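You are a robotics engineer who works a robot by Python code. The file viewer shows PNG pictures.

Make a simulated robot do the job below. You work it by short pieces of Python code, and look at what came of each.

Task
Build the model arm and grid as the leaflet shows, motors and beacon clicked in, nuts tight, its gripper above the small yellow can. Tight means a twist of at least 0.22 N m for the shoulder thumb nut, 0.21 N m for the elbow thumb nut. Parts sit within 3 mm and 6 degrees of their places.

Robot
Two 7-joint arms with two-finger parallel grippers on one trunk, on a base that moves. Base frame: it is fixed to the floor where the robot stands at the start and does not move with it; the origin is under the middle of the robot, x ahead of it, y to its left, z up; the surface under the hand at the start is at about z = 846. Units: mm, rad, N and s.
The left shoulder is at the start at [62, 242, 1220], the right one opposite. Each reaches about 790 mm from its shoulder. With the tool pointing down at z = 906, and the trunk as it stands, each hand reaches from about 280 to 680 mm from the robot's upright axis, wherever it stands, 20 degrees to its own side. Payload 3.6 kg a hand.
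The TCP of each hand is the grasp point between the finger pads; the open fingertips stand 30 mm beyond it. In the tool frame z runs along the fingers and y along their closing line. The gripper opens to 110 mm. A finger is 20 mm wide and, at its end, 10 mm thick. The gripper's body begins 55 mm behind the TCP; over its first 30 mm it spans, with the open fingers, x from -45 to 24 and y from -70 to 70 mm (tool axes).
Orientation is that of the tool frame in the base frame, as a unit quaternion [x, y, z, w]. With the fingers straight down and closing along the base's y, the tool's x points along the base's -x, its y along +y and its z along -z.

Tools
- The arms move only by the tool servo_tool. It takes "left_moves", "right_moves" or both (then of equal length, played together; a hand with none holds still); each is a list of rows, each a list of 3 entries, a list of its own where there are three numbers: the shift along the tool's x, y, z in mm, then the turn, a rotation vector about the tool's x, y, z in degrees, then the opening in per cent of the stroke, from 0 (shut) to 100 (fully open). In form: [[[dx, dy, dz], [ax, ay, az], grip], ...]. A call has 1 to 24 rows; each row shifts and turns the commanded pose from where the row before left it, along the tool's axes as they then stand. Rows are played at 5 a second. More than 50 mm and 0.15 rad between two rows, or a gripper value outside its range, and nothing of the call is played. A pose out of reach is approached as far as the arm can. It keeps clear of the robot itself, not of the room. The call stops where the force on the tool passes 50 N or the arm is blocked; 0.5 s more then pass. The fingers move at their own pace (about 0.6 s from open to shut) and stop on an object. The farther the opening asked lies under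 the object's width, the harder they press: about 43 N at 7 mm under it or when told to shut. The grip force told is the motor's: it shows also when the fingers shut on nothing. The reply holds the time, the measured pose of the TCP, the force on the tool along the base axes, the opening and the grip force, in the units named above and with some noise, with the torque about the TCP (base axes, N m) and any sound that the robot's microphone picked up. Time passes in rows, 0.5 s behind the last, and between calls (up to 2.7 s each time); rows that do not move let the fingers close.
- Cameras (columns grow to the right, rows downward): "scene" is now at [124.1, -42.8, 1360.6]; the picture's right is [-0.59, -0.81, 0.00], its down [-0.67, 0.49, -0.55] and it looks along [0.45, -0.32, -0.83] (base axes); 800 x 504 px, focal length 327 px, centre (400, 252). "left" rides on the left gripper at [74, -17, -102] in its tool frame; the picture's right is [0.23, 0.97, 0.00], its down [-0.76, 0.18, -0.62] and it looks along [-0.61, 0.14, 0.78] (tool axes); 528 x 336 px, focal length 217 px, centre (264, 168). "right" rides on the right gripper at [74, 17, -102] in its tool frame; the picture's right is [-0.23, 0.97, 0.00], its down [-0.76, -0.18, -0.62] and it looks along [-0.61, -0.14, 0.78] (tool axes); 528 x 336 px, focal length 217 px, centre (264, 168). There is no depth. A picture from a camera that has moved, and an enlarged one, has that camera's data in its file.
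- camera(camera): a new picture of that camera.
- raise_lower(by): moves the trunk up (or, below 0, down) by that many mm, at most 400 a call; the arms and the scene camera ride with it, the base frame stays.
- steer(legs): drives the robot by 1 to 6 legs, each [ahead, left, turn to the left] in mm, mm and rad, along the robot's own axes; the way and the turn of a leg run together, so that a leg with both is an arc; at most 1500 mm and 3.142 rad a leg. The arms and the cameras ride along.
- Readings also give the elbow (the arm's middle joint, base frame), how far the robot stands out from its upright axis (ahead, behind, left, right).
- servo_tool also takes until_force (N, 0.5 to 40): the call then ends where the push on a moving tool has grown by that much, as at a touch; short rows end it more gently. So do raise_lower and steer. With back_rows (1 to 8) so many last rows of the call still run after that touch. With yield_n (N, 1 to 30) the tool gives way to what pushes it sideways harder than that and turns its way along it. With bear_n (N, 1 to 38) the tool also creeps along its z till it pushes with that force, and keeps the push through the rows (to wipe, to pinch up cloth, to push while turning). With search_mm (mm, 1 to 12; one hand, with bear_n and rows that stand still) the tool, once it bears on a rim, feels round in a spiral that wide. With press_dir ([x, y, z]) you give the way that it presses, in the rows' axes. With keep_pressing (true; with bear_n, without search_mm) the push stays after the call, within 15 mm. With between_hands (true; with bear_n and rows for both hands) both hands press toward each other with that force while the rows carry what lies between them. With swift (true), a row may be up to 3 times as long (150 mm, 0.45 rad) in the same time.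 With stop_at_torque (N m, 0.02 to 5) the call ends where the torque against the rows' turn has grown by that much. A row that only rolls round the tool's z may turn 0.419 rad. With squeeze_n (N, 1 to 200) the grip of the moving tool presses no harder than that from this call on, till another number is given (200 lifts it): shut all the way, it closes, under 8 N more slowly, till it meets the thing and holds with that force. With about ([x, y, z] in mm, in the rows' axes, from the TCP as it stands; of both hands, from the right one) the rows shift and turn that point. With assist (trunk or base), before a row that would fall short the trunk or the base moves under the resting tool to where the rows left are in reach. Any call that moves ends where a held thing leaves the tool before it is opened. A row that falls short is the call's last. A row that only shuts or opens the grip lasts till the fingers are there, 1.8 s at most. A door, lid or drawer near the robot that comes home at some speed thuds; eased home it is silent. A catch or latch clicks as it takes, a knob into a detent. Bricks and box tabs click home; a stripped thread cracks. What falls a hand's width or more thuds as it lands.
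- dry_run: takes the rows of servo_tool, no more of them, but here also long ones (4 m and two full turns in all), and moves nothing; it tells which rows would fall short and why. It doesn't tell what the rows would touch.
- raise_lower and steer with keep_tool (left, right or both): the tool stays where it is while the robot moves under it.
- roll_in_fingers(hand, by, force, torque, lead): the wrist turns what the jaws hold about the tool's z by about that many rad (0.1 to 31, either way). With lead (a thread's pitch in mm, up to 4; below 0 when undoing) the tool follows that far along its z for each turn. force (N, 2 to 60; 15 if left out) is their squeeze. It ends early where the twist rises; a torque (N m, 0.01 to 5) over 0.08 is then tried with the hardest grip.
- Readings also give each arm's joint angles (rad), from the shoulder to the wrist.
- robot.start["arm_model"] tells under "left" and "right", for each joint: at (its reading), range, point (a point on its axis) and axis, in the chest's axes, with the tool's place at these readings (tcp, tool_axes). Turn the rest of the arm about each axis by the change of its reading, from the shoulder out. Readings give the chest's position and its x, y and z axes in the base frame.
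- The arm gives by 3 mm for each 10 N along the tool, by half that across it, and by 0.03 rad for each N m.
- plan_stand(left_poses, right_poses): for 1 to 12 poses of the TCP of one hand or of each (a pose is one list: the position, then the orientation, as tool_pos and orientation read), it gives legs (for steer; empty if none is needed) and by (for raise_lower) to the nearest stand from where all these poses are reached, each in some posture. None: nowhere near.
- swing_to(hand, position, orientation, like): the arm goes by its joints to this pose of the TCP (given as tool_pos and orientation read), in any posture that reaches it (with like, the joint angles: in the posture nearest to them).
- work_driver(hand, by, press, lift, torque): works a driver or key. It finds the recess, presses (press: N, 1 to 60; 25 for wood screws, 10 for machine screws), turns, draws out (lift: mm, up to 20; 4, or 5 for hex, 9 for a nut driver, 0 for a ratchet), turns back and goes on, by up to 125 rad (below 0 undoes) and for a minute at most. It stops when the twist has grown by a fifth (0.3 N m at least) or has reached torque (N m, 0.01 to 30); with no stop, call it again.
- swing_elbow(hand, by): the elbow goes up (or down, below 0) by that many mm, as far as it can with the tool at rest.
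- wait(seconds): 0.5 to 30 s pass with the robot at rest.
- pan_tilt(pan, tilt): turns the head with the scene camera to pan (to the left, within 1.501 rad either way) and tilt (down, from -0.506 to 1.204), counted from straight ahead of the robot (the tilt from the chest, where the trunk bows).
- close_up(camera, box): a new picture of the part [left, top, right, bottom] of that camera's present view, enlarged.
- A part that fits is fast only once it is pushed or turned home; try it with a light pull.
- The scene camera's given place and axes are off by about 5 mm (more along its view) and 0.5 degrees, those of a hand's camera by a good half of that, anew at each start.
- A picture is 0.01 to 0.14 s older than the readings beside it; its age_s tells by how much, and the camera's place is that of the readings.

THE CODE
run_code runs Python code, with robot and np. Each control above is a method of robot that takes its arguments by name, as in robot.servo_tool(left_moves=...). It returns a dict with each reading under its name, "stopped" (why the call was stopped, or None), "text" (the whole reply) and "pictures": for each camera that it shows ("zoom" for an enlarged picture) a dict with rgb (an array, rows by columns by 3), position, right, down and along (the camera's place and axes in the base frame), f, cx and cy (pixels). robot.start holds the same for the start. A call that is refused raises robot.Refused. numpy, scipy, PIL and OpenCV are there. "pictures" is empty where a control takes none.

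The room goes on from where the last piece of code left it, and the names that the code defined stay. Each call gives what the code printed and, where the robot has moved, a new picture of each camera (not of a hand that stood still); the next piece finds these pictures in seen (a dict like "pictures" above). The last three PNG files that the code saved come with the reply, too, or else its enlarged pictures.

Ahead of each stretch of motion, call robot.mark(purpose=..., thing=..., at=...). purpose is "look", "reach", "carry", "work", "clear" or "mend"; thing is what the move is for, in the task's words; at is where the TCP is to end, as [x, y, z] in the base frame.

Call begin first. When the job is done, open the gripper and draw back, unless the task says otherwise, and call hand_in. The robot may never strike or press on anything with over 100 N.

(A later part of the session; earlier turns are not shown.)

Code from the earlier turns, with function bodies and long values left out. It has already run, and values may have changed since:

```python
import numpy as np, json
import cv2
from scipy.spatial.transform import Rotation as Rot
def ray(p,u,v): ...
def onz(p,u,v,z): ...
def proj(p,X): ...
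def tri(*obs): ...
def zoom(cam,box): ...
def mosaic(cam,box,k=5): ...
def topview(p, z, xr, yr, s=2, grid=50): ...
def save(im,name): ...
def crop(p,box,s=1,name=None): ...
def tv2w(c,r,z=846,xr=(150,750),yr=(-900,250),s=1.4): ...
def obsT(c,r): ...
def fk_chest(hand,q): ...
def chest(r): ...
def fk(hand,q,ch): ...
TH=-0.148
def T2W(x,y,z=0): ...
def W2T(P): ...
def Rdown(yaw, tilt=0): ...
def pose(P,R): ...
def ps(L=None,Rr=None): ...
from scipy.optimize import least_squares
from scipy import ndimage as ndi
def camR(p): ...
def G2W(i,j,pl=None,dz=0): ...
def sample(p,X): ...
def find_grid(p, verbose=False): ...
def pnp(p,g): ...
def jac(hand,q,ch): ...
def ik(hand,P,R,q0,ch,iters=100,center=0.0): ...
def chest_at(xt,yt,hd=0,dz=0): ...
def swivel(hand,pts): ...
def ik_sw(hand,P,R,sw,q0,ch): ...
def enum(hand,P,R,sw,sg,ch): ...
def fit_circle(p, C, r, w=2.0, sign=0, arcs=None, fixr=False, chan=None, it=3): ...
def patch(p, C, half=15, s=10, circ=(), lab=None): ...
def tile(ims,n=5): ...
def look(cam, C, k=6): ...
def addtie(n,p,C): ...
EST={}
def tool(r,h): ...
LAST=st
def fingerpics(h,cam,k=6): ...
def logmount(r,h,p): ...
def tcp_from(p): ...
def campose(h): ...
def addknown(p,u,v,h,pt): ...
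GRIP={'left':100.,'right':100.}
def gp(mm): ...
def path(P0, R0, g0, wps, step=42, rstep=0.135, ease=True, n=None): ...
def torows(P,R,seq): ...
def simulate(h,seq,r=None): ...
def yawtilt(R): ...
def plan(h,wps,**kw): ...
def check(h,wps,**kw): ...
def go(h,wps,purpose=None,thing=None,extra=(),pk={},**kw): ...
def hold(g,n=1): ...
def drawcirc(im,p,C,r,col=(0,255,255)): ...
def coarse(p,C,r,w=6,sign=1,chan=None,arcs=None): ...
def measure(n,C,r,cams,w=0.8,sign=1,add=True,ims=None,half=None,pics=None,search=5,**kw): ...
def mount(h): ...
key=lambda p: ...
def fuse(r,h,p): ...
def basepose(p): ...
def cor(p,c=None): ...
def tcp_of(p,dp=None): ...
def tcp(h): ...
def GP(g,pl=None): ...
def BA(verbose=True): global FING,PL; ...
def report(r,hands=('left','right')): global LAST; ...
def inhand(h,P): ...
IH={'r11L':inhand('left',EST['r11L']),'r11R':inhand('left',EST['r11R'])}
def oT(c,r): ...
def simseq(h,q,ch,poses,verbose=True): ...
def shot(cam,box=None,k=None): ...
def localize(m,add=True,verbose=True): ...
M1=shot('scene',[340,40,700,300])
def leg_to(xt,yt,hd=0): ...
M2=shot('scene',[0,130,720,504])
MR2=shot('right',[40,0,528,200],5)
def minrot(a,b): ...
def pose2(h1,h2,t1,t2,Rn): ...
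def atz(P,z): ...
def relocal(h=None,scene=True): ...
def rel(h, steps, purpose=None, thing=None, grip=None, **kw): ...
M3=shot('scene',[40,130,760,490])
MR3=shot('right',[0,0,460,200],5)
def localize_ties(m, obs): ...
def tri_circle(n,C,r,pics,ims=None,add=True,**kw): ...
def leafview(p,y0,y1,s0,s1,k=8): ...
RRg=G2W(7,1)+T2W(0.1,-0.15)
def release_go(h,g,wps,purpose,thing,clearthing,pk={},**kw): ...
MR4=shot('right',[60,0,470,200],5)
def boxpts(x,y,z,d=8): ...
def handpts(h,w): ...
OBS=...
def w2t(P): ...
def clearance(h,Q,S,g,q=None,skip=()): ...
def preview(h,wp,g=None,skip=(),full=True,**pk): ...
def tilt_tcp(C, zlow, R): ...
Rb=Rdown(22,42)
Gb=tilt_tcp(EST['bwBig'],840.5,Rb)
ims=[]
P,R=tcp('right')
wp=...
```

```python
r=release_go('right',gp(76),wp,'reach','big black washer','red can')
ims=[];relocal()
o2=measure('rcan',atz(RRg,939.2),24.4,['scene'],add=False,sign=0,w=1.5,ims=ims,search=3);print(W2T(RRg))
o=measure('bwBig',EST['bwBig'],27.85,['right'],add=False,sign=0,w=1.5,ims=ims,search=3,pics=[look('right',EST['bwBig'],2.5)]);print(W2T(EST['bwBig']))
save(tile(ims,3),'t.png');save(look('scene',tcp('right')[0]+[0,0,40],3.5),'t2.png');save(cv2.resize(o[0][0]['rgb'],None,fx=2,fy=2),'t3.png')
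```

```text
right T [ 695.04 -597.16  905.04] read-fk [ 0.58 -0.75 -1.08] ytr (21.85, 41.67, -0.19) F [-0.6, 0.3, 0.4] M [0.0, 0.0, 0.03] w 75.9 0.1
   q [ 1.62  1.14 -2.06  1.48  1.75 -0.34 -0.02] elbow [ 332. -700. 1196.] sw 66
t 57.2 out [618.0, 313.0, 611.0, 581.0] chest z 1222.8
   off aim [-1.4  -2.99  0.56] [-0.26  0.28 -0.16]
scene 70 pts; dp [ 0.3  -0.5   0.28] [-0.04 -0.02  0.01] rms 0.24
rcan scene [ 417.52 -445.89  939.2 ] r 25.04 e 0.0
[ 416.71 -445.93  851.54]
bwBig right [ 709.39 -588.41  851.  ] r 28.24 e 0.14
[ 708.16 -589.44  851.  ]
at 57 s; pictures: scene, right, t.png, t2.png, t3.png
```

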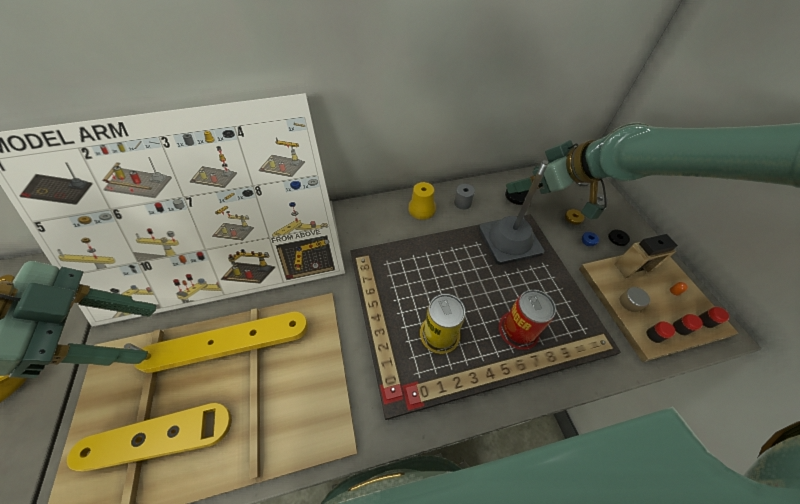

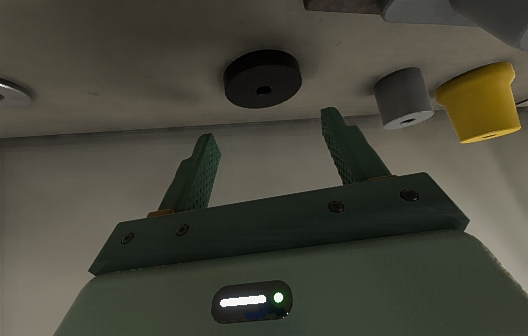

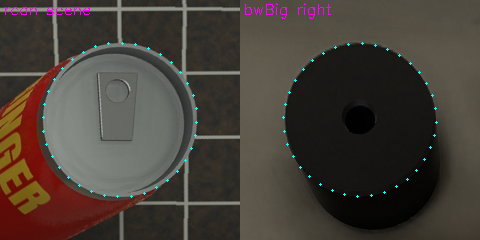

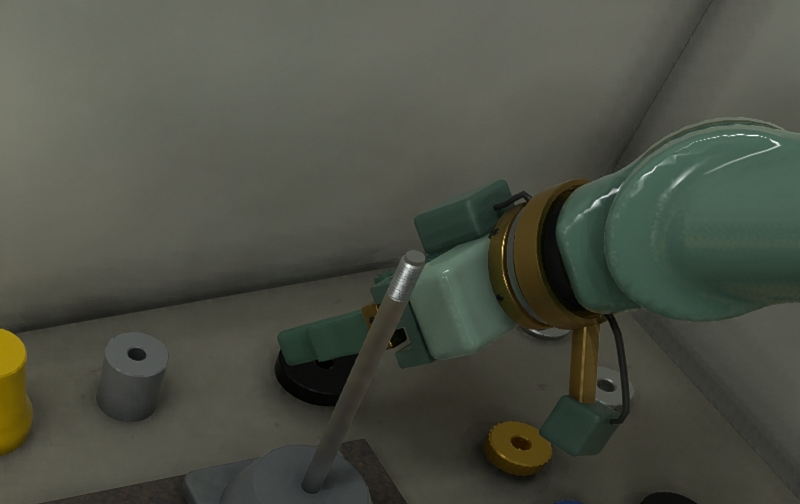

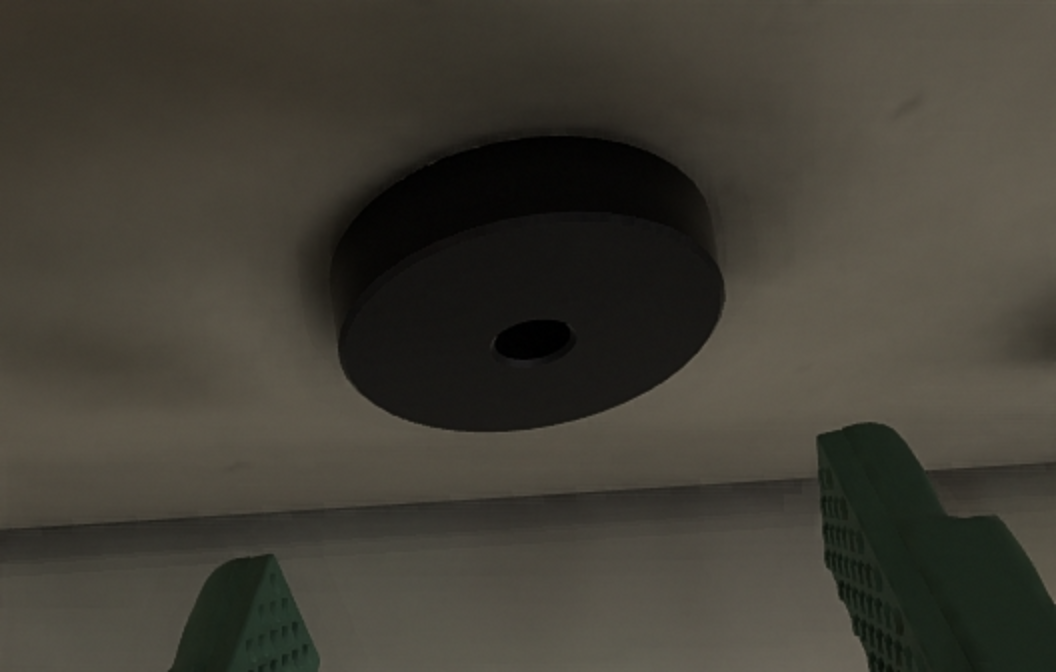

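```python
Cb=T2W(708.8,-588.7,851.3);Gb=tilt_tcp(Cb,840.5,Rb)
r=go('right',[(Gb+[0,0,12],Rb,None,10),(Gb,Rb)],'reach','big black washer',extra=hold(gp(76))+hold(0),pk=dict(step=18),squeeze_n=200)
ims=[];o=measure('bwBig',Cb,27.9,['right'],add=False,sign=0,w=1.5,ims=ims,search=3,pics=[look('right',Cb,2)],arcs=[(-40,70),(140,250)])
o2=measure('bwBigh',Cb,6.4,['right'],add=False,sign=0,w=1.2,ims=ims,search=3)
save(tile(ims,3),'t.png');save(cv2.resize(o[0][0]['rgb'],None,fx=2,fy=2),'t3.png')
```

```text
right_mean force : [0.25, -0.11, 2.97]
right T [ 697.6  -592.75  870.01] read-fk [-0.31  1.65 -1.19] ytr (22.07, 42.38, -0.07) F [-0.2, 0.0, 4.0] M [0.01, 0.08, -0.02] w 55.2 43.3
   q [ 1.49  1.08 -2.    1.4   1.81 -0.26 -0.14] elbow [ 347. -690. 1175.] sw 65
t 59.1 out [617.0, 313.0, 611.0, 572.0] chest z 1222.8
   off aim [0.52 0.69 0.52] [ 0.02 -0.39  0.07]
bwBig right [ 712.23 -587.34  851.3 ] r 27.9 e 0.11
bwBigh right [ 712.36 -587.33  851.3 ] r 6.51 e 0.05
at 59 s; pictures: scene, right, t.png, t3.png
```

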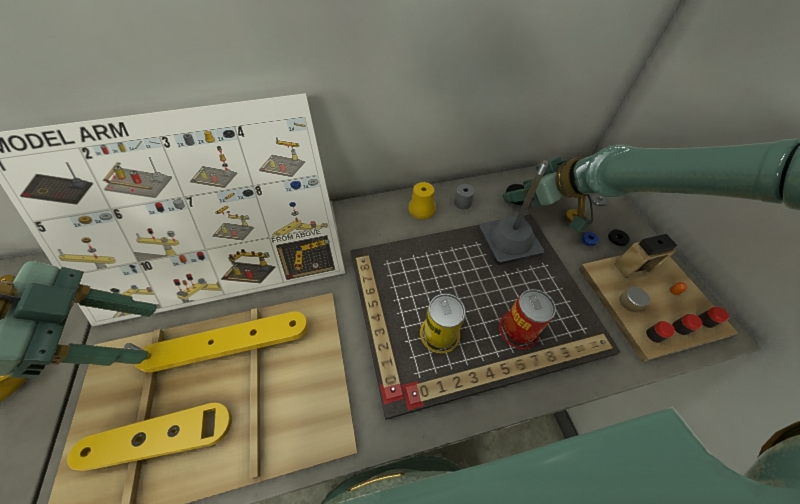

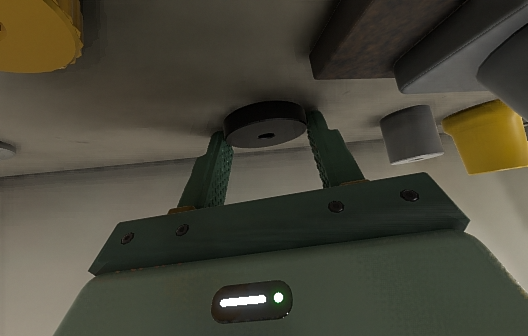

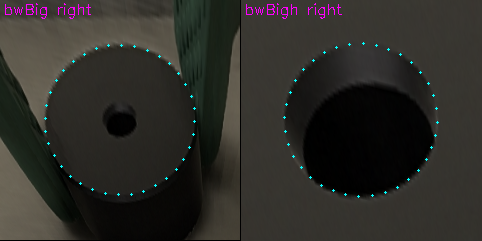

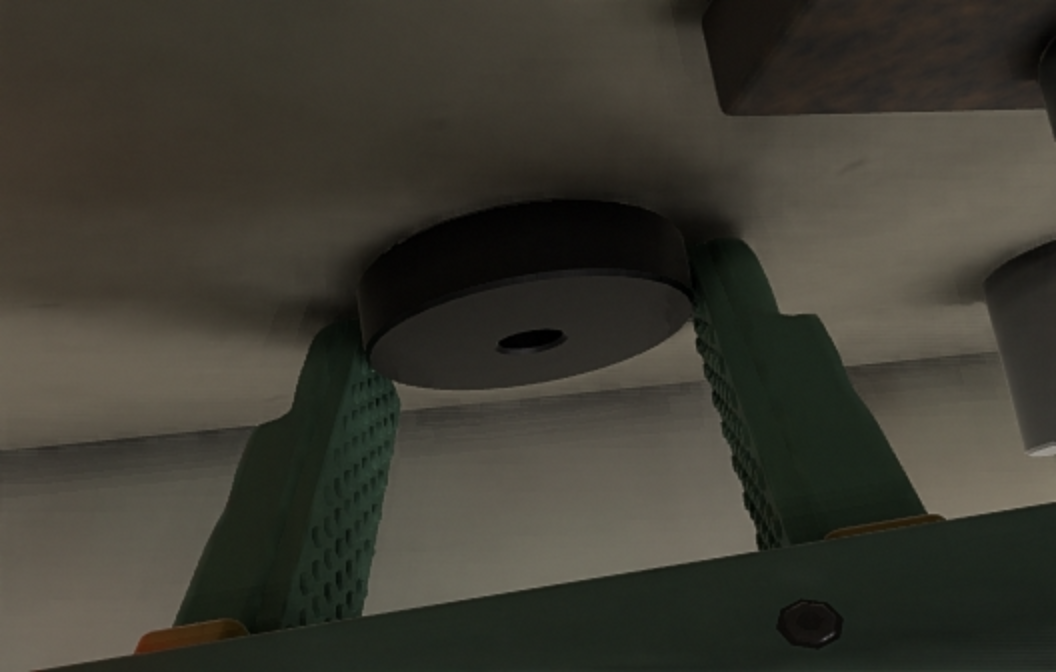

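```python
IH['bwBig']=inhand('right',(o[0][1]+o2[0][1])/2);P,R=tcp('right');AX=R.T@np.array([0,0,1.]);print(IH['bwBig'],AX)
def yawed(R,deg): return Rot.from_euler('z',np.radians(deg)).as_matrix()@R
PT=EST['postTop']
for dy in (-10,-80):
    Rt=yawed(R,dy);Pt=atz(PT,1043+11.5+6)-Rt@IH['bwBig']
    wp=[(P+T2W(0,0,150),None,None,70),(Pt+T2W(25,-25,25),Rt,None,25),(Pt,Rt,None,0),(Pt+[0,0,-155],Rt)]
    preview('right',wp,g=gp(55))
```

```text
[ 1.05 -0.49 24.37] [-0.67 -0.   -0.74]
[ 698. -593.  892.] [ 1.57  1.11 -2.04  1.45  1.77 -0.3  -0.06] 0.0 [ 341. -695. 1189.] 26 ('body', 'dome')
[ 698. -593.  933.] [ 1.68  1.16 -2.05  1.53  1.75 -0.4   0.03] 0.0 [ 330. -703. 1207.] 43 ('body', 'post')
[ 696. -592.  974.] [ 1.79  1.21 -2.05  1.59  1.75 -0.52  0.1 ] 0.1 [ 317. -709. 1221.] 42 ('body', 'post')
[ 686. -586. 1012.] [ 1.89  1.26 -2.04  1.69  1.74 -0.64  0.2 ] 0.0 [ 301. -716. 1232.] 32 ('body', 'post')
[ 665. -574. 1045.] [ 2.    1.33 -2.05  1.84  1.62 -0.76  0.46] 0.0 [ 280. -724. 1239.] 29 ('body', 'post')
[ 637. -559. 1071.] [ 2.08  1.4  -2.04  2.01  1.54 -0.91  0.69] 0.0 [ 260. -730. 1239.] 26 ('elbow', 'right wall')
[ 609. -543. 1094.] [ 2.15  1.45 -2.02  2.16  1.52 -1.06  0.89] 0.0 [ 244. -733. 1238.] 23 ('elbow', 'right wall')
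[ 580. -519. 1086.] [ 2.15  1.48 -2.03  2.31  1.42 -1.12  1.07] 0.0 [ 236. -735. 1233.] 21 ('finger', 'post')
[ 573. -512. 1050.] [ 2.07  1.47 -2.09  2.34  1.24 -1.05  1.15] 0.0 [ 238. -735. 1228.] 21 ('elbow', 'right wall')
[ 573. -512. 1010.] [ 1.97  1.45 -2.15  2.31  1.03 -0.94  1.22] 0.1 [ 247. -733. 1223.] 22 ('finger', 'post')
[ 573. -512.  969.] [ 1.87  1.4  -2.2   2.26  0.82 -0.85  1.33] 0.0 [ 260. -730. 1218.] 14 ('body', 'post')
[ 573. -512.  938.] [ 1.78  1.35 -2.22  2.21  0.66 -0.79  1.43] 0.0 [ 273. -727. 1212.] 14 ('body', 'post')
[ 573. -512.  924.] [ 1.74  1.33 -2.22  2.19  0.58 -0.77  1.49] 0.0 [ 279. -724. 1208.] 2 ('finger', 'dome')
13 every row is in reach
[ 698. -593.  893.] [ 1.57  1.11 -2.04  1.45  1.77 -0.3  -0.06] 0.0 [ 341. -695. 1189.] 27 ('body', 'dome')
[ 698. -593.  934.] [ 1.69  1.16 -2.05  1.53  1.75 -0.41  0.03] 0.0 [ 329. -703. 1207.] 43 ('body', 'post')
[ 696. -591.  976.] [ 1.79  1.21 -2.05  1.6   1.75 -0.52  0.11] 0.1 [ 317. -710. 1222.] 41 ('body', 'post')
[ 686. -584. 1013.] [ 1.9   1.26 -2.05  1.7   1.71 -0.64  0.24] 0.0 [ 302. -716. 1233.] 30 ('body', 'post')
[ 681. -580. 1024.] [ 1.96  1.27 -2.09  1.79  1.48 -0.7   0.62] 0.0 [ 298. -717. 1239.] 22 ('body', 'post')
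[ 676. -575. 1034.] [ 2.    1.27 -2.09  1.87  1.32 -0.82  0.95] 0.0 [ 298. -717. 1243.] 25 ('body', 'post')
[ 669. -570. 1044.] [ 2.02  1.26 -2.08  1.94  1.24 -0.97  1.24] 0.0 [ 301. -716. 1246.] 33 ('body', 'post')
[ 661. -564. 1052.] [ 2.04  1.23 -2.08  2.    1.22 -1.14  1.49] 0.0 [ 307. -712. 1251.] 39 ('camera', 'post')
[ 653. -558. 1061.] [ 2.06  1.19 -2.08  2.05  1.25 -1.31  1.73] 0.1 [ 316. -707. 1258.] 44 ('camera', 'post')
[ 644. -551. 1069.] [ 2.08  1.14 -2.08  2.09  1.31 -1.48  1.96] 0.1 [ 328. -700. 1266.] 51 ('body', 'post')
[ 635. -544. 1077.] [ 2.11  1.08 -2.09  2.11  1.41 -1.65  2.18] 0.0 [ 342. -690. 1277.] 56 ('finger', 'post')
[ 627. -537. 1085.] [ 2.14  1.01 -2.1   2.11  1.53 -1.8   2.39] 0.0 [ 356. -679. 1289.] 55 ('finger', 'post')
[ 618. -530. 1093.] [ 2.18  0.94 -2.13  2.1   1.67 -1.92  2.59] 0.0 [ 368. -665. 1304.] 50 ('finger', 'post')
[ 610. -523. 1097.] [ 2.22  0.86 -2.16  2.08  1.81 -2.01  2.79] 0.0 [ 381. -649. 1318.] 44 ('finger', 'post')
[ 590. -505. 1088.] [ 2.23  0.8  -2.2   2.14  1.89 -2.05  2.96] 0.0 [ 391. -634. 1328.] 27 ('finger', 'post')
[ 581. -496. 1053.] [ 2.36  0.61 -2.5   2.16  1.77 -1.71  2.98] 0.0 [ 405. -591. 1369.] 22 ('finger', 'post')
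[ 581. -496. 1012.] [ 2.24  0.61 -2.5   2.12  1.67 -1.67  2.98] 14.7 [ 420. -592. 1341.] 22 ('finger', 'post')
[ 581. -496.  970.] [ 2.12  0.61 -2.5   2.06  1.58 -1.63  2.98] 26.4 [ 433. -592. 1312.] 14 ('body', 'post')
[ 581. -496.  939.] [ 2.03  0.6  -2.49  2.    1.51 -1.6   2.98] 33.4 [ 441. -589. 1289.] 14 ('body', 'post')
[ 581. -496.  924.] [ 1.98  0.61 -2.48  1.98  1.48 -1.6   2.98] 35.8 [ 444. -591. 1275.] 2 ('finger', 'dome')
20 every row is in reach
at 59 s; pictures: scene
```

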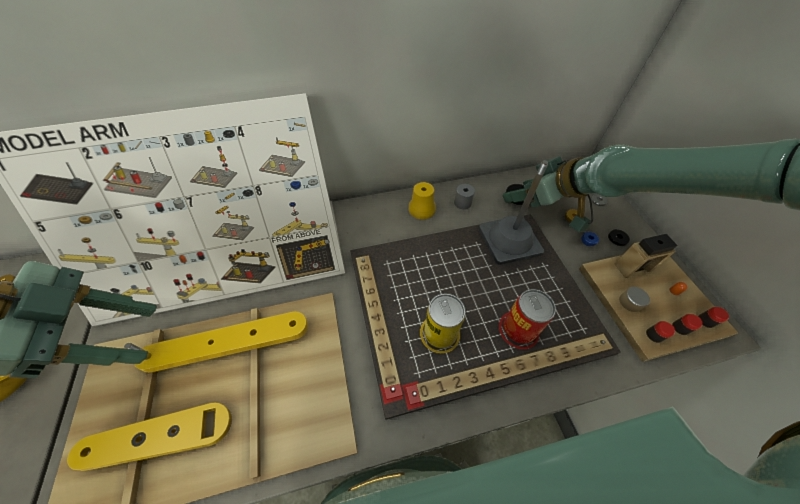

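```python
Rt=yawed(R,-10);Pt=atz(PT,1043+11.5+6)-Rt@IH['bwBig']
wp=[(P+T2W(0,0,150),None,None,70),(Pt+T2W(20,-20,25),Rt,None,25),(Pt,Rt)]
r=go('right',wp,'carry','big black washer')
relocal();P,R=tcp('right');C=P+R@IH['bwBig'];print('predicted',W2T(C),'post',W2T(PT));ims=[]
o=measure('o',C,27.9,['right'],add=False,sign=0,w=1.5,ims=ims,search=3,pics=[look('right',C,2)],arcs=[(-50,60),(130,240)])
o2=measure('h',C,6.5,['right','scene'],add=False,sign=0,w=1.0,ims=ims,search=3)
save(tile(ims,3),'t.png');save(cv2.resize(look('right',C-[0,0,10],3)['rgb'],None,fx=2,fy=2),'t3.png');save(look('scene',C,6),'t2.png')
```

```text
right T [ 573.63 -511.64 1078.55] read-fk [ 1.37  0.66 -0.85] ytr (11.95, 42.15, -0.21) F [0.4, 0.0, -2.4] M [-0.01, 0.0, 0.0] w 55.2 42.8
   q [ 2.07  1.48 -1.97  2.34  1.38 -1.14  1.12] elbow [ 237. -735. 1229.] sw 88
t 61.4 out [488.0, 313.0, 611.0, 617.0] chest z 1222.5
   off aim [ 0.43  0.43 -0.66] [-0.15  0.22 -0.11]
scene 70 pts; dp [ 0.41 -0.39  0.18] [-0.03 -0.02  0.01] rms 0.24
predicted [ 588.99 -508.96 1059.78] post [ 588.61 -509.3  1042.96]
o right [ 588.62 -509.12 1059.78] r 27.5 e 0.13
h right [ 588.77 -508.98 1059.78] r 6.45 e 0.05
h scene [ 588.08 -509.1  1059.78] r 6.34 e 0.26
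at 61 s; pictures: scene, right, t.png, t3.png, t2.png
```

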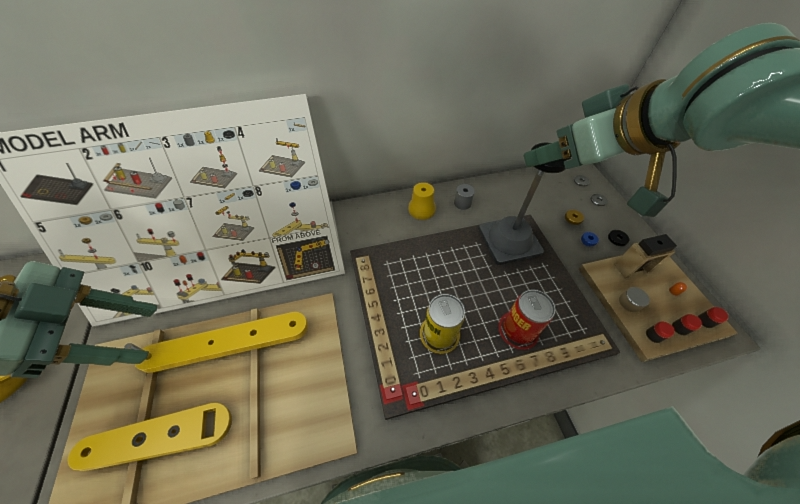

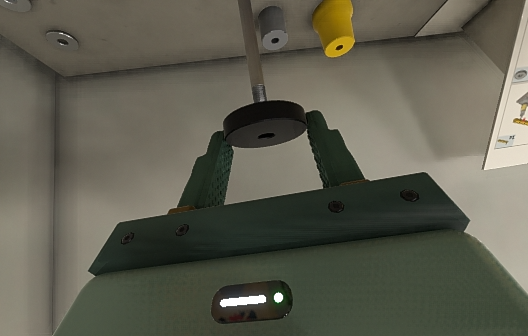

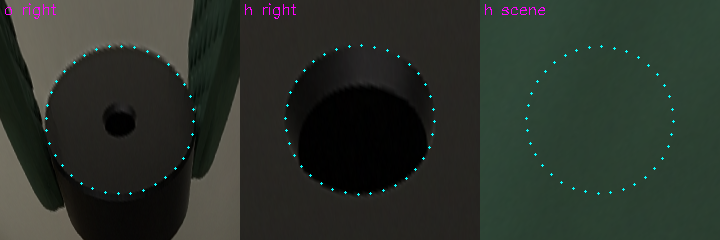

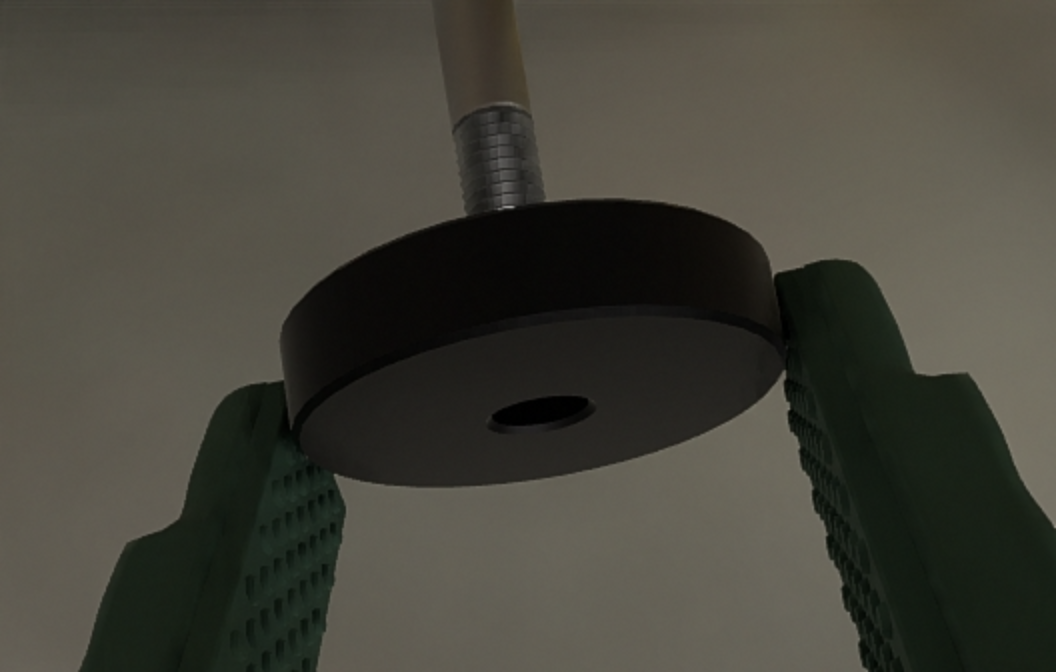

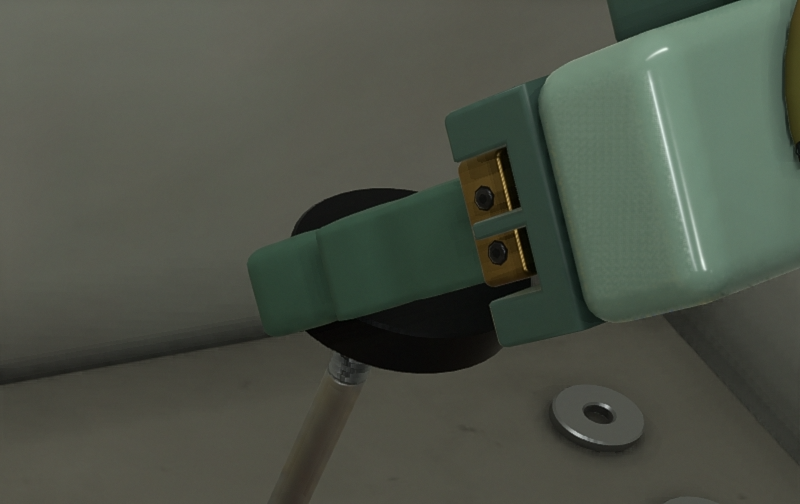

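```python
def overlay(p,circs,s=1,n=48,gain=1):
    im=p['rgb'].astype(np.float32)*gain;im=cv2.resize(np.clip(im,0,255).astype(np.uint8),None,fx=s,fy=s,interpolation=cv2.INTER_CUBIC)
    for c in circs:
        C,r=c[0],c[1];col=c[2] if len(c)>2 else (0,255,255);th=np.linspace(0,2*np.pi,n,endpoint=False)
        Q=np.array(C)+np.stack([r*np.cos(th),r*np.sin(th),0*th],-1)
        for u,v in proj(p,Q)*s:
            if 0<=u<im.shape[1] and 0<=v<im.shape[0]: cv2.circle(im,(int(u),int(v)),1,col,-1)
    return im
cs=[(C-[0,0,1],27.9),(C-[0,0,11],27.9),(atz(PT,1022),5,(255,0,0)),(atz(PT,990),5,(255,0,0))]
save(overlay(look('right',C-[0,0,18],2.6),cs,2,gain=2),'t3.png');save(overlay(look('scene',C-[0,0,15],8),cs,1.5,gain=1.8),'t2.png')
```

```text
at 61 s; pictures: t3.png, t2.png
```

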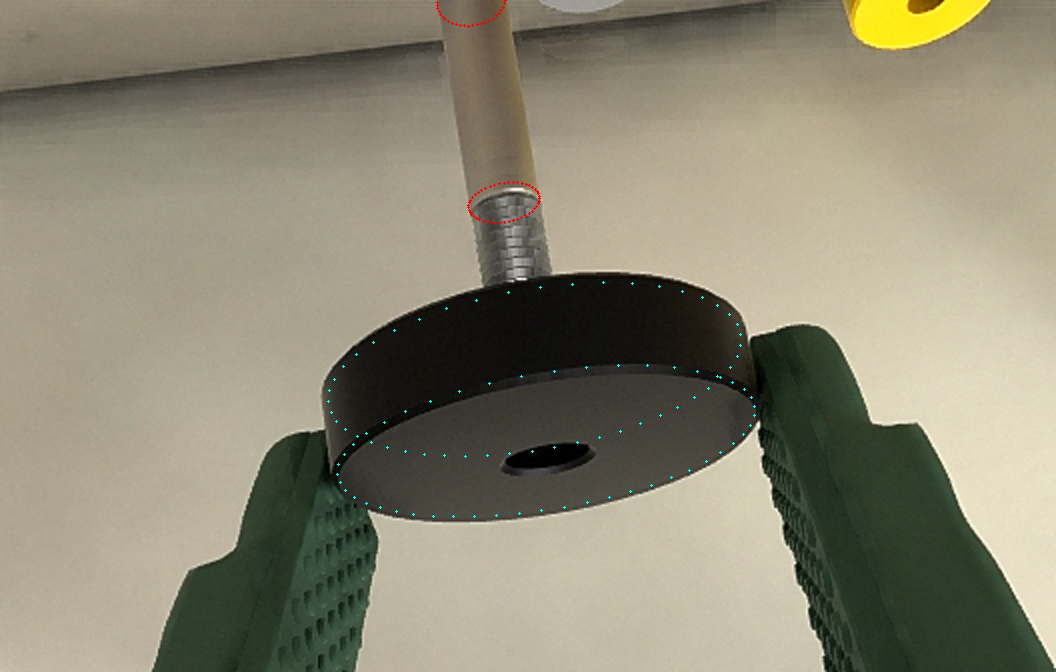

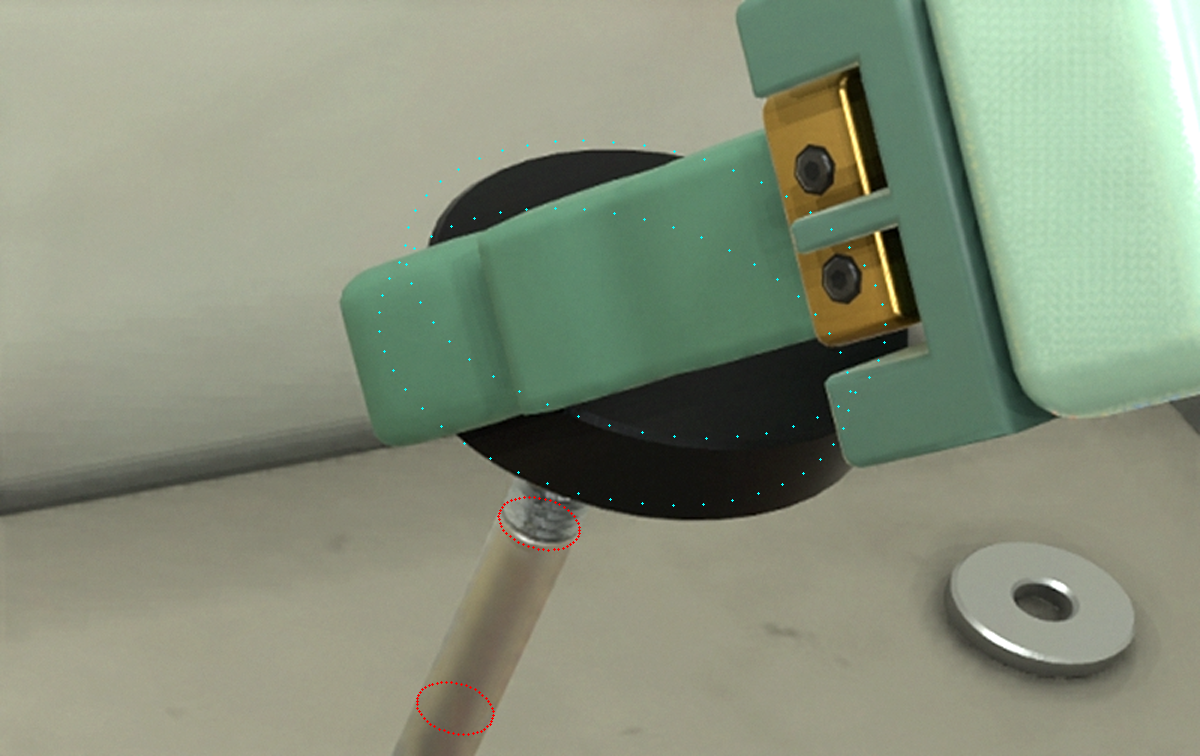

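```python
def edgepts(p,C,r,side='all',w=2.0,sign=0,chan=None,span=80,thr=0.3):
    az=np.arctan2(*(C-p['position'])[[1,0]])
    th={'all':np.radians(np.arange(0,360,4.)),'far':az+np.radians(np.arange(-span,span+1,3.)),'near':az+np.pi+np.radians(np.arange(-span,span+1,3.))}[side]
    rs=np.arange(max(r-w,0.2),r+w,0.05)
    X=np.stack([C[0]+np.outer(np.cos(th),rs),C[1]+np.outer(np.sin(th),rs),np.full((len(th),len(rs)),C[2])],-1)
    im=sample(p,X).astype(float)
    if chan is not None: im=(im@np.array(chan,float))[...,None]
    g=ndi.gaussian_filter1d(im,3,axis=1,order=1,mode='nearest')
    gg=np.linalg.norm(g,axis=2) if sign==0 else sign*g.sum(2)
    i=gg.argmax(1);m=gg.max(1);ok=(i>1)&(i<len(rs)-2)&(m>thr*np.percentile(m,85))
    return X[np.arange(len(th)),i][ok]
def fit_multi(C,specs,ws=(3.5,2,1.2),free_r=False,zsd=None,quiet=False):
    # specs: (picture,dz,r,side,sign[,chan])
    C=np.array(C,float);C0=C.copy();dr=0
    for w in ws:
        E=[]
        for sp_ in specs:
            p,dz,r,side,sg=sp_[:5];X=edgepts(p,C+[0,0,dz],r+dr,side,w,sg,sp_[5] if len(sp_)>5 else None)
            D=X-p['position'];E.append((p['position'],D,dz,r))
        def f(x,split=False):
            out=[]
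            for O,D,dz,r in E:
                Q=O+D*((x[2]+dz-O[2])/D[:,2])[:,None];v=Q[:,:2]-x[:2];n=np.linalg.norm(v,axis=1);u=v/n[:,None]
                Dn=D/np.linalg.norm(D,axis=1)[:,None];k=np.abs(Dn[:,2])/np.sqrt(Dn[:,2]**2+(Dn[:,:2]*u).sum(1)**2)
                out.append((n-r-x[3])*k)
            if split: return out
            return np.r_[np.concatenate(out),x[3]*(0.01 if free_r else 30),(x[2]-C0[2])*(0.3/zsd if zsd else 1e-4)]
        s=least_squares(f,np.r_[C,dr],loss='cauchy',f_scale=0.1*w);C=s.x[:3];dr=s.x[3]
    if not quiet: print('fit',W2T(C),'dr',round(dr,2),[(len(o),int((abs(o)<0.25).sum())) for o in f(s.x,True)])
    return C
ph,psn=look('right',C-[0,0,10],2.6),look('scene',C-[0,0,8],6)
Cw=fit_multi(C+T2W(-2.8,-0.6,1),[(ph,0,6.5,'all',0),(ph,-0.3,27.7,'far',1),(ph,-11.7,27.7,'near',1),(psn,-0.3,27.7,'far',1),(psn,-11.7,27.7,'near',1)],ws=(2,1.2,1),free_r=False)
cs=[(Cw-[0,0,.3],27.7),(Cw-[0,0,11.7],27.7),(Cw,6.5),(atz(PT,1022),5,(255,0,0))]
save(overlay(ph,cs,2,gain=2),'t3.png');save(overlay(psn,cs,1.8,gain=1.8),'t2.png');print(inhand('right',Cw),W2T(Cw-PT))
```

```text
fit [ 584.75 -509.4  1061.11] dr -0.3 [(75, 69), (50, 50), (52, 46), (30, 23), (38, 37)]
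[ 3.3  -0.05 20.54] [-3.86 -0.1  18.15]
at 61 s; pictures: t3.png, t2.png
```

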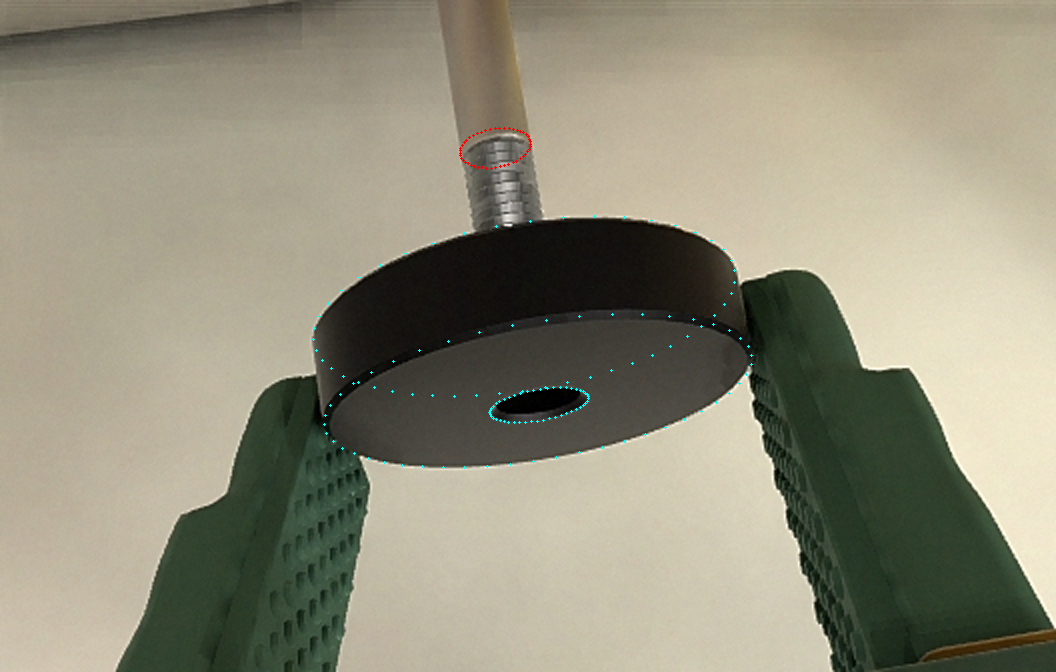

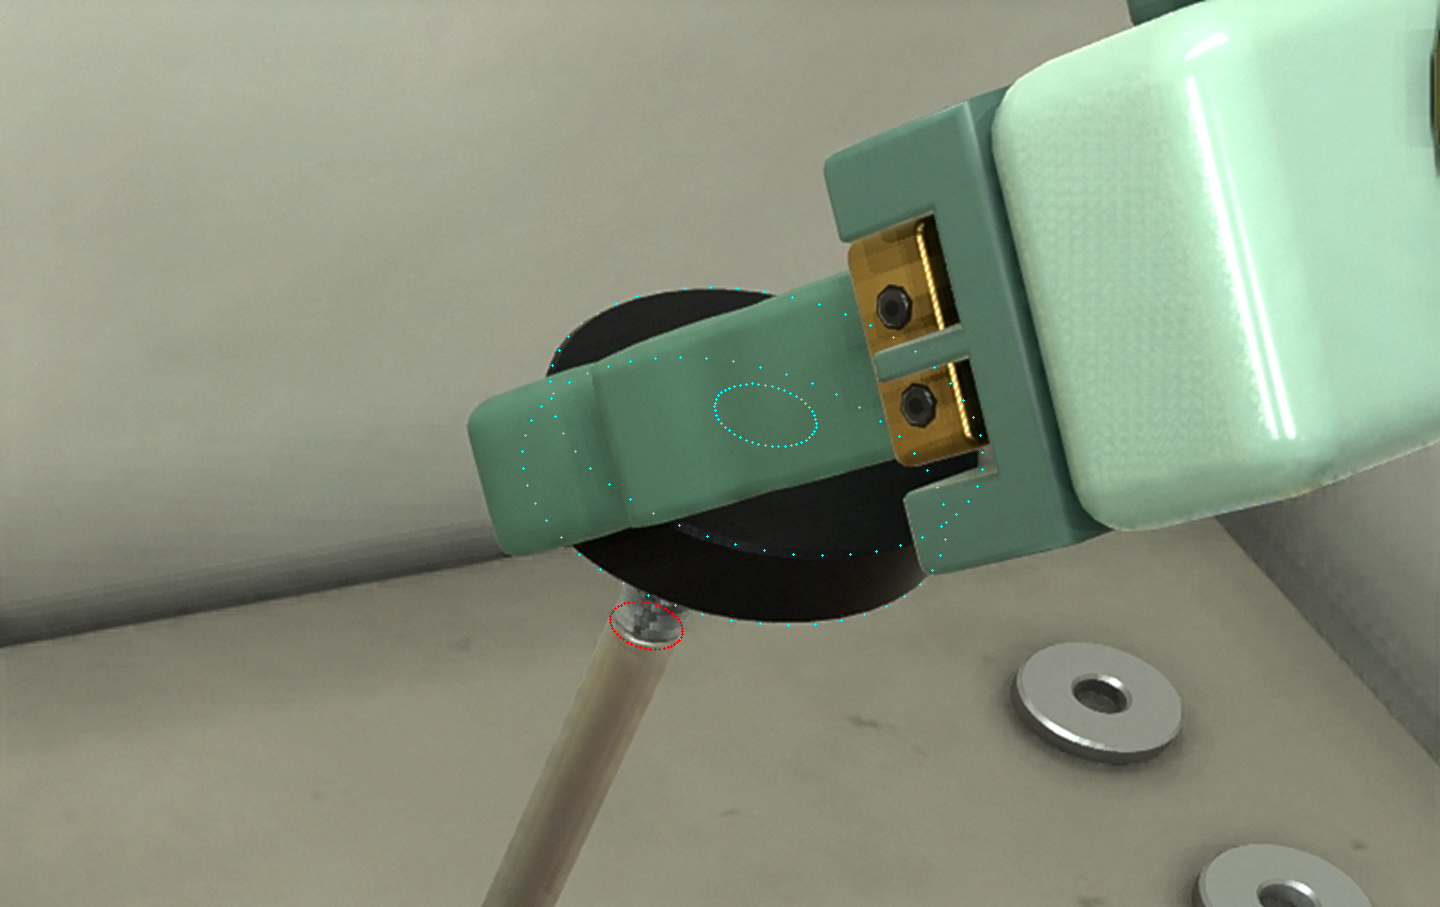

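```python
IH['bwBig']=inhand('right',Cw)
r=rel('right',[(3.9,0.1,-1.5),(0,0,-3),(0,0,-3),(0,0,-4),(0,0,-6)]+[(0,0,-12)]*11+[(0,0,-4),(0,0,-2.5),(0,0,-2)],'carry','big black washer',until_force=6)
P,R=tcp('right');C=P+R@IH['bwBig'];print(W2T(C))
save(look('scene',C+[0,0,40],3),'t2.png')
```

```text
STOPPED: stopped in row 7 (right hand): the force on the tool changed by as much as was asked; the commanded pose now lies on the row's line, as far along as the tool got
   stopped in row 7 (right hand) : the force on the tool changed by as much as was asked; the commanded pose now lies on the row's line, as far along as the tool got
right T [ 577.76 -510.75 1052.72] read-fk [ 1.27 -0.21 -0.15] ytr (12.0, 42.05, -0.17) F [-2.2, -0.6, -2.1] M [-0.01, 0.1, 0.01] w 55.2 43.4
   q [ 2.    1.46 -2.    2.32  1.26 -1.06  1.15] elbow [ 245. -733. 1228.] sw 85
t 63.6 out [492.0, 313.0, 611.0, 617.0] chest z 1222.4
   moved [  4.13   0.89 -25.83]
[ 588.84 -508.5  1035.26]
at 64 s; pictures: scene, right, t2.png
```

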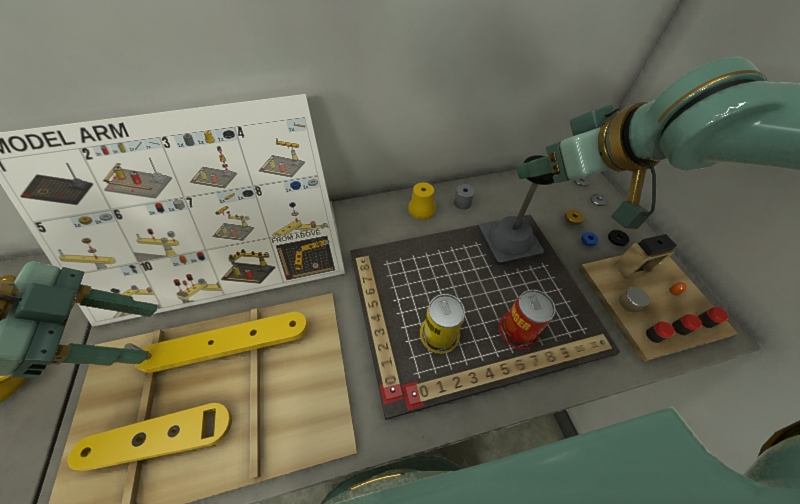

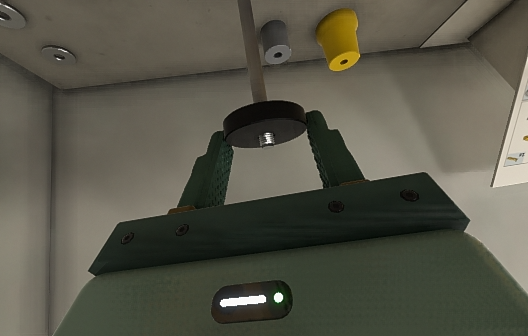

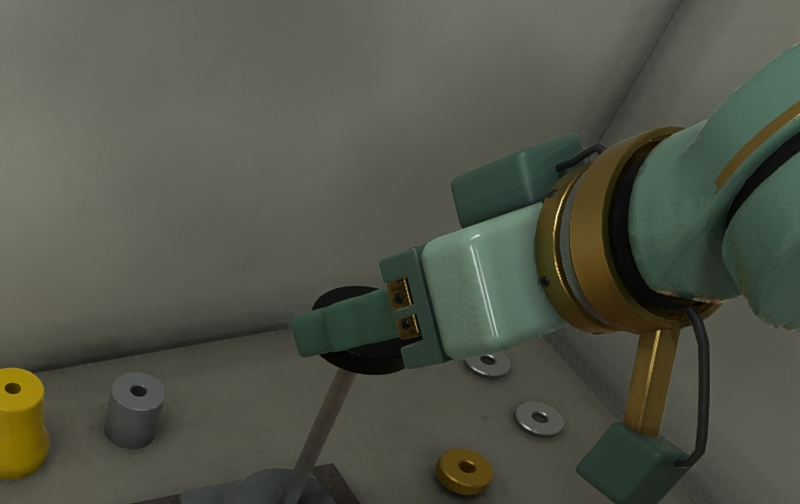

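```python
r=rel('right',[(-0.6,-0.5,-1),(0,0,-4)]+[(0,0,-13)]*9+[(0,0,-4),(0,0,-2.5),(0,0,-2),(0,0,-1.5)],'carry','big black washer',until_force=8)
P,R=tcp('right');C=P+R@IH['bwBig'];print(W2T(C))
save(look('scene',C+[0,0,40],3),'t2.png')
```

```text
right T [ 577.35 -511.18  921.58] read-fk [ 0.87 -0.13 -0.48] ytr (12.0, 42.25, -0.04) F [0.7, -0.4, 0.3] M [-0.04, -0.06, -0.02] w 55.2 43.2
   q [ 1.65  1.33 -2.12  2.17  0.6  -0.77  1.46] elbow [ 279. -725. 1201.] sw 71
t 69.8 out [491.0, 313.0, 611.0, 609.0] chest z 1224.2
   moved [  -0.41   -0.43 -131.15]
[ 588.49 -508.88  904.15]
at 70 s; pictures: scene, right, t2.png
```

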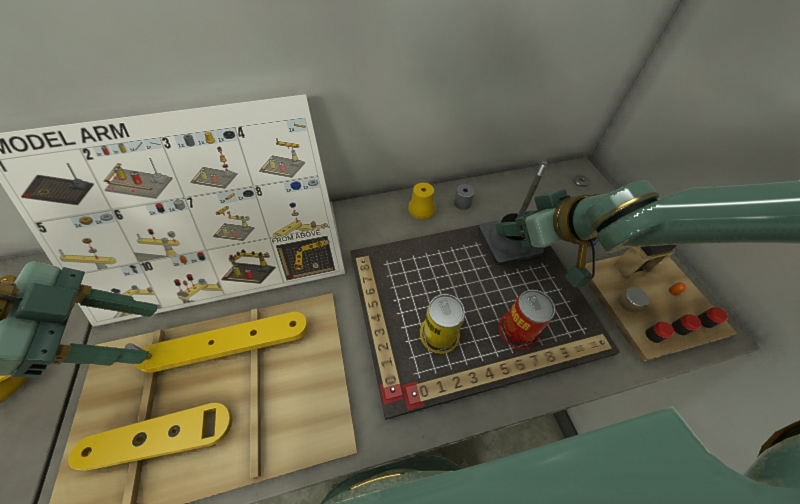

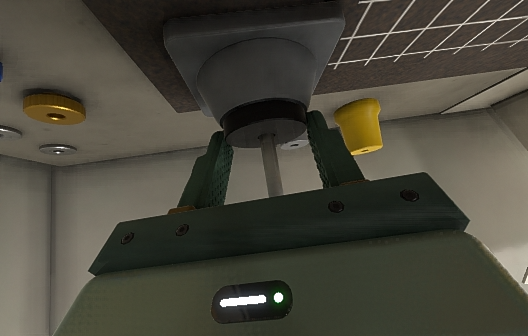

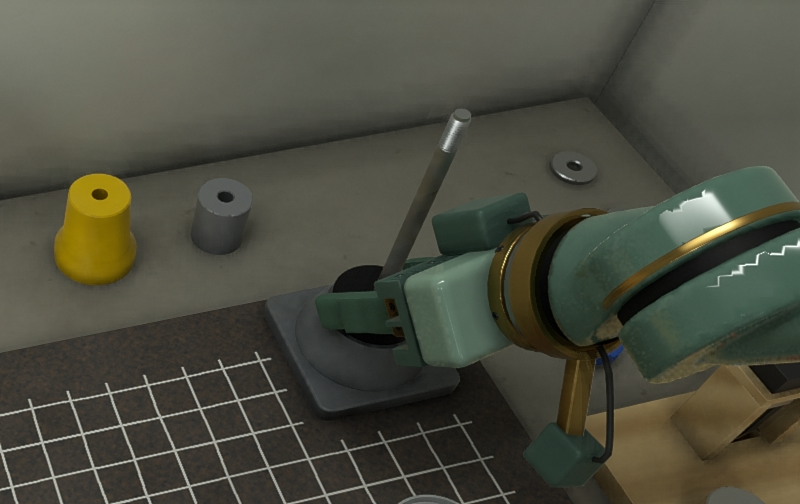

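```python
OBS['bwBig']=(588.6,-509.3,28,904.3)
Rc=Rdown(5,42);Gc=tilt_tcp(EST['cone'],874,Rc);print(W2T(Gc))
P,R=tcp('right')
wp=[(P-R[:,2]*75,None,gp(76),35),(T2W(535,-420,1020),Rc,gp(70),50),(Gc+T2W(-45,0,62),Rc,gp(66),40),(Gc+T2W(-12,0,42),Rc)]
preview('right',wp,g=gp(76));print(clearance('right',Gc,Rc,gp(66)))
```

```text
[ 706.42 -371.25  902.99]
[ 563. -514.  938.] [ 1.69  1.4  -2.13  2.24  0.66 -0.8   1.41] 0.0 [ 260. -729. 1207.] 13 ('finger', 'bwBig')
[ 538. -516.  968.] [ 1.77  1.52 -2.12  2.36  0.78 -0.88  1.31] 0.0 [ 224. -736. 1210.] 20 ('elbow', 'right wall')
[ 530. -487.  992.] [ 1.8   1.46 -2.09  2.47  0.84 -1.08  1.5 ] 0.1 [ 242. -733. 1215.] 22 ('finger', 'post')
[ 534. -450. 1006.] [ 1.58  1.31 -1.79  2.47  0.96 -1.3   1.66] 14.9 [ 289. -720. 1204.] 22 ('finger', 'post')
[ 555. -417. 1009.] [ 1.59  1.14 -1.77  2.46  1.01 -1.48  1.86] 0.1 [ 336. -698. 1201.] 43 ('finger', 'post')
[ 588. -400.  997.] [ 1.57  1.03 -1.77  2.33  1.   -1.45  1.86] 0.0 [ 366. -678. 1195.] 37 ('body', 'post')
[ 622. -386.  982.] [ 1.55  0.93 -1.77  2.18  0.98 -1.39  1.82] 0.0 [ 389. -659. 1188.] 44 ('body', 'post')
[ 657. -375.  966.] [ 1.53  0.83 -1.76  2.02  0.96 -1.31  1.77] 0.0 [ 408. -638. 1180.] 50 ('finger', 'cone')
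[ 683. -371.  952.] [ 1.51  0.78 -1.76  1.9   0.94 -1.23  1.71] 0.0 [ 419. -625. 1173.] 27 ('finger', 'cone')
[ 694. -371.  945.] [ 1.5   0.75 -1.77  1.84  0.93 -1.19  1.68] 0.0 [ 423. -619. 1170.] 18 ('finger', 'cone')
10 every row is in reach
(np.float64(5.850277908420722), 'finger', 'cone')
at 70 s; pictures: scene
```

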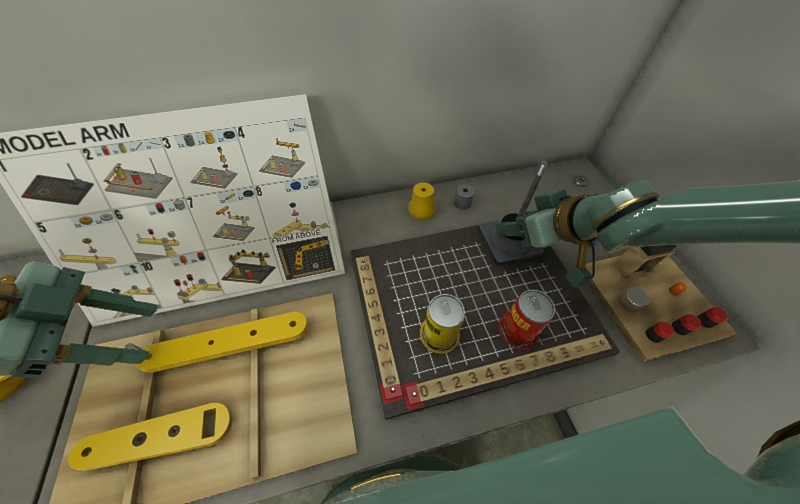

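```python
wp=[(P+T2W(-8,0,40),None,gp(76),20),(P+T2W(-8,0,185),None,gp(76),35),(Gc+T2W(-50,-20,150),Rc,gp(66),70),(Gc+T2W(-5,0,42),Rc)]
preview('right',wp,g=gp(76))
```

```text
[ 573. -511.  944.] [ 1.71  1.37 -2.12  2.22  0.7  -0.81  1.39] 0.0 [ 268. -727. 1209.] 14 ('finger', 'bwBig')
[ 569. -511.  984.] [ 1.83  1.43 -2.1   2.29  0.9  -0.89  1.28] 0.1 [ 251. -732. 1217.] 22 ('body', 'post')
[ 569. -511. 1025.] [ 1.94  1.47 -2.06  2.33  1.11 -0.99  1.19] 0.1 [ 240. -734. 1223.] 22 ('elbow', 'right wall')
[ 569. -511. 1066.] [ 2.03  1.49 -1.99  2.35  1.31 -1.1   1.13] 0.1 [ 234. -735. 1229.] 21 ('elbow', 'right wall')
[ 580. -497. 1098.] [ 2.09  1.42 -1.94  2.34  1.43 -1.2   1.2 ] 0.0 [ 253. -730. 1242.] 26 ('elbow', 'right wall')
[ 602. -466. 1086.] [ 2.05  1.25 -1.96  2.29  1.33 -1.2   1.4 ] 0.0 [ 300. -714. 1256.] 31 ('finger', 'post')
[ 625. -435. 1072.] [ 2.01  1.09 -1.97  2.23  1.25 -1.22  1.56] 0.0 [ 344. -691. 1264.] 44 ('finger', 'post')
[ 647. -407. 1051.] [ 1.94  0.95 -1.98  2.14  1.19 -1.23  1.69] 0.1 [ 382. -664. 1263.] 41 ('body', 'post')
[ 668. -388. 1022.] [ 1.86  0.84 -1.99  2.04  1.11 -1.2   1.75] 0.0 [ 408. -641. 1250.] 48 ('body', 'post')
[ 684. -379.  986.] [ 1.77  0.77 -1.99  1.93  1.02 -1.14  1.77] 0.0 [ 424. -625. 1231.] 56 ('body', 'post')
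[ 696. -374.  958.] [ 1.71  0.72 -2.    1.85  0.95 -1.09  1.77] 0.0 [ 434. -613. 1215.] 30 ('finger', 'cone')
[ 701. -371.  945.] [ 1.68  0.7  -2.    1.81  0.92 -1.07  1.77] 0.0 [ 438. -607. 1207.] 18 ('finger', 'cone')
12 every row is in reach
at 70 s; pictures: scene
```

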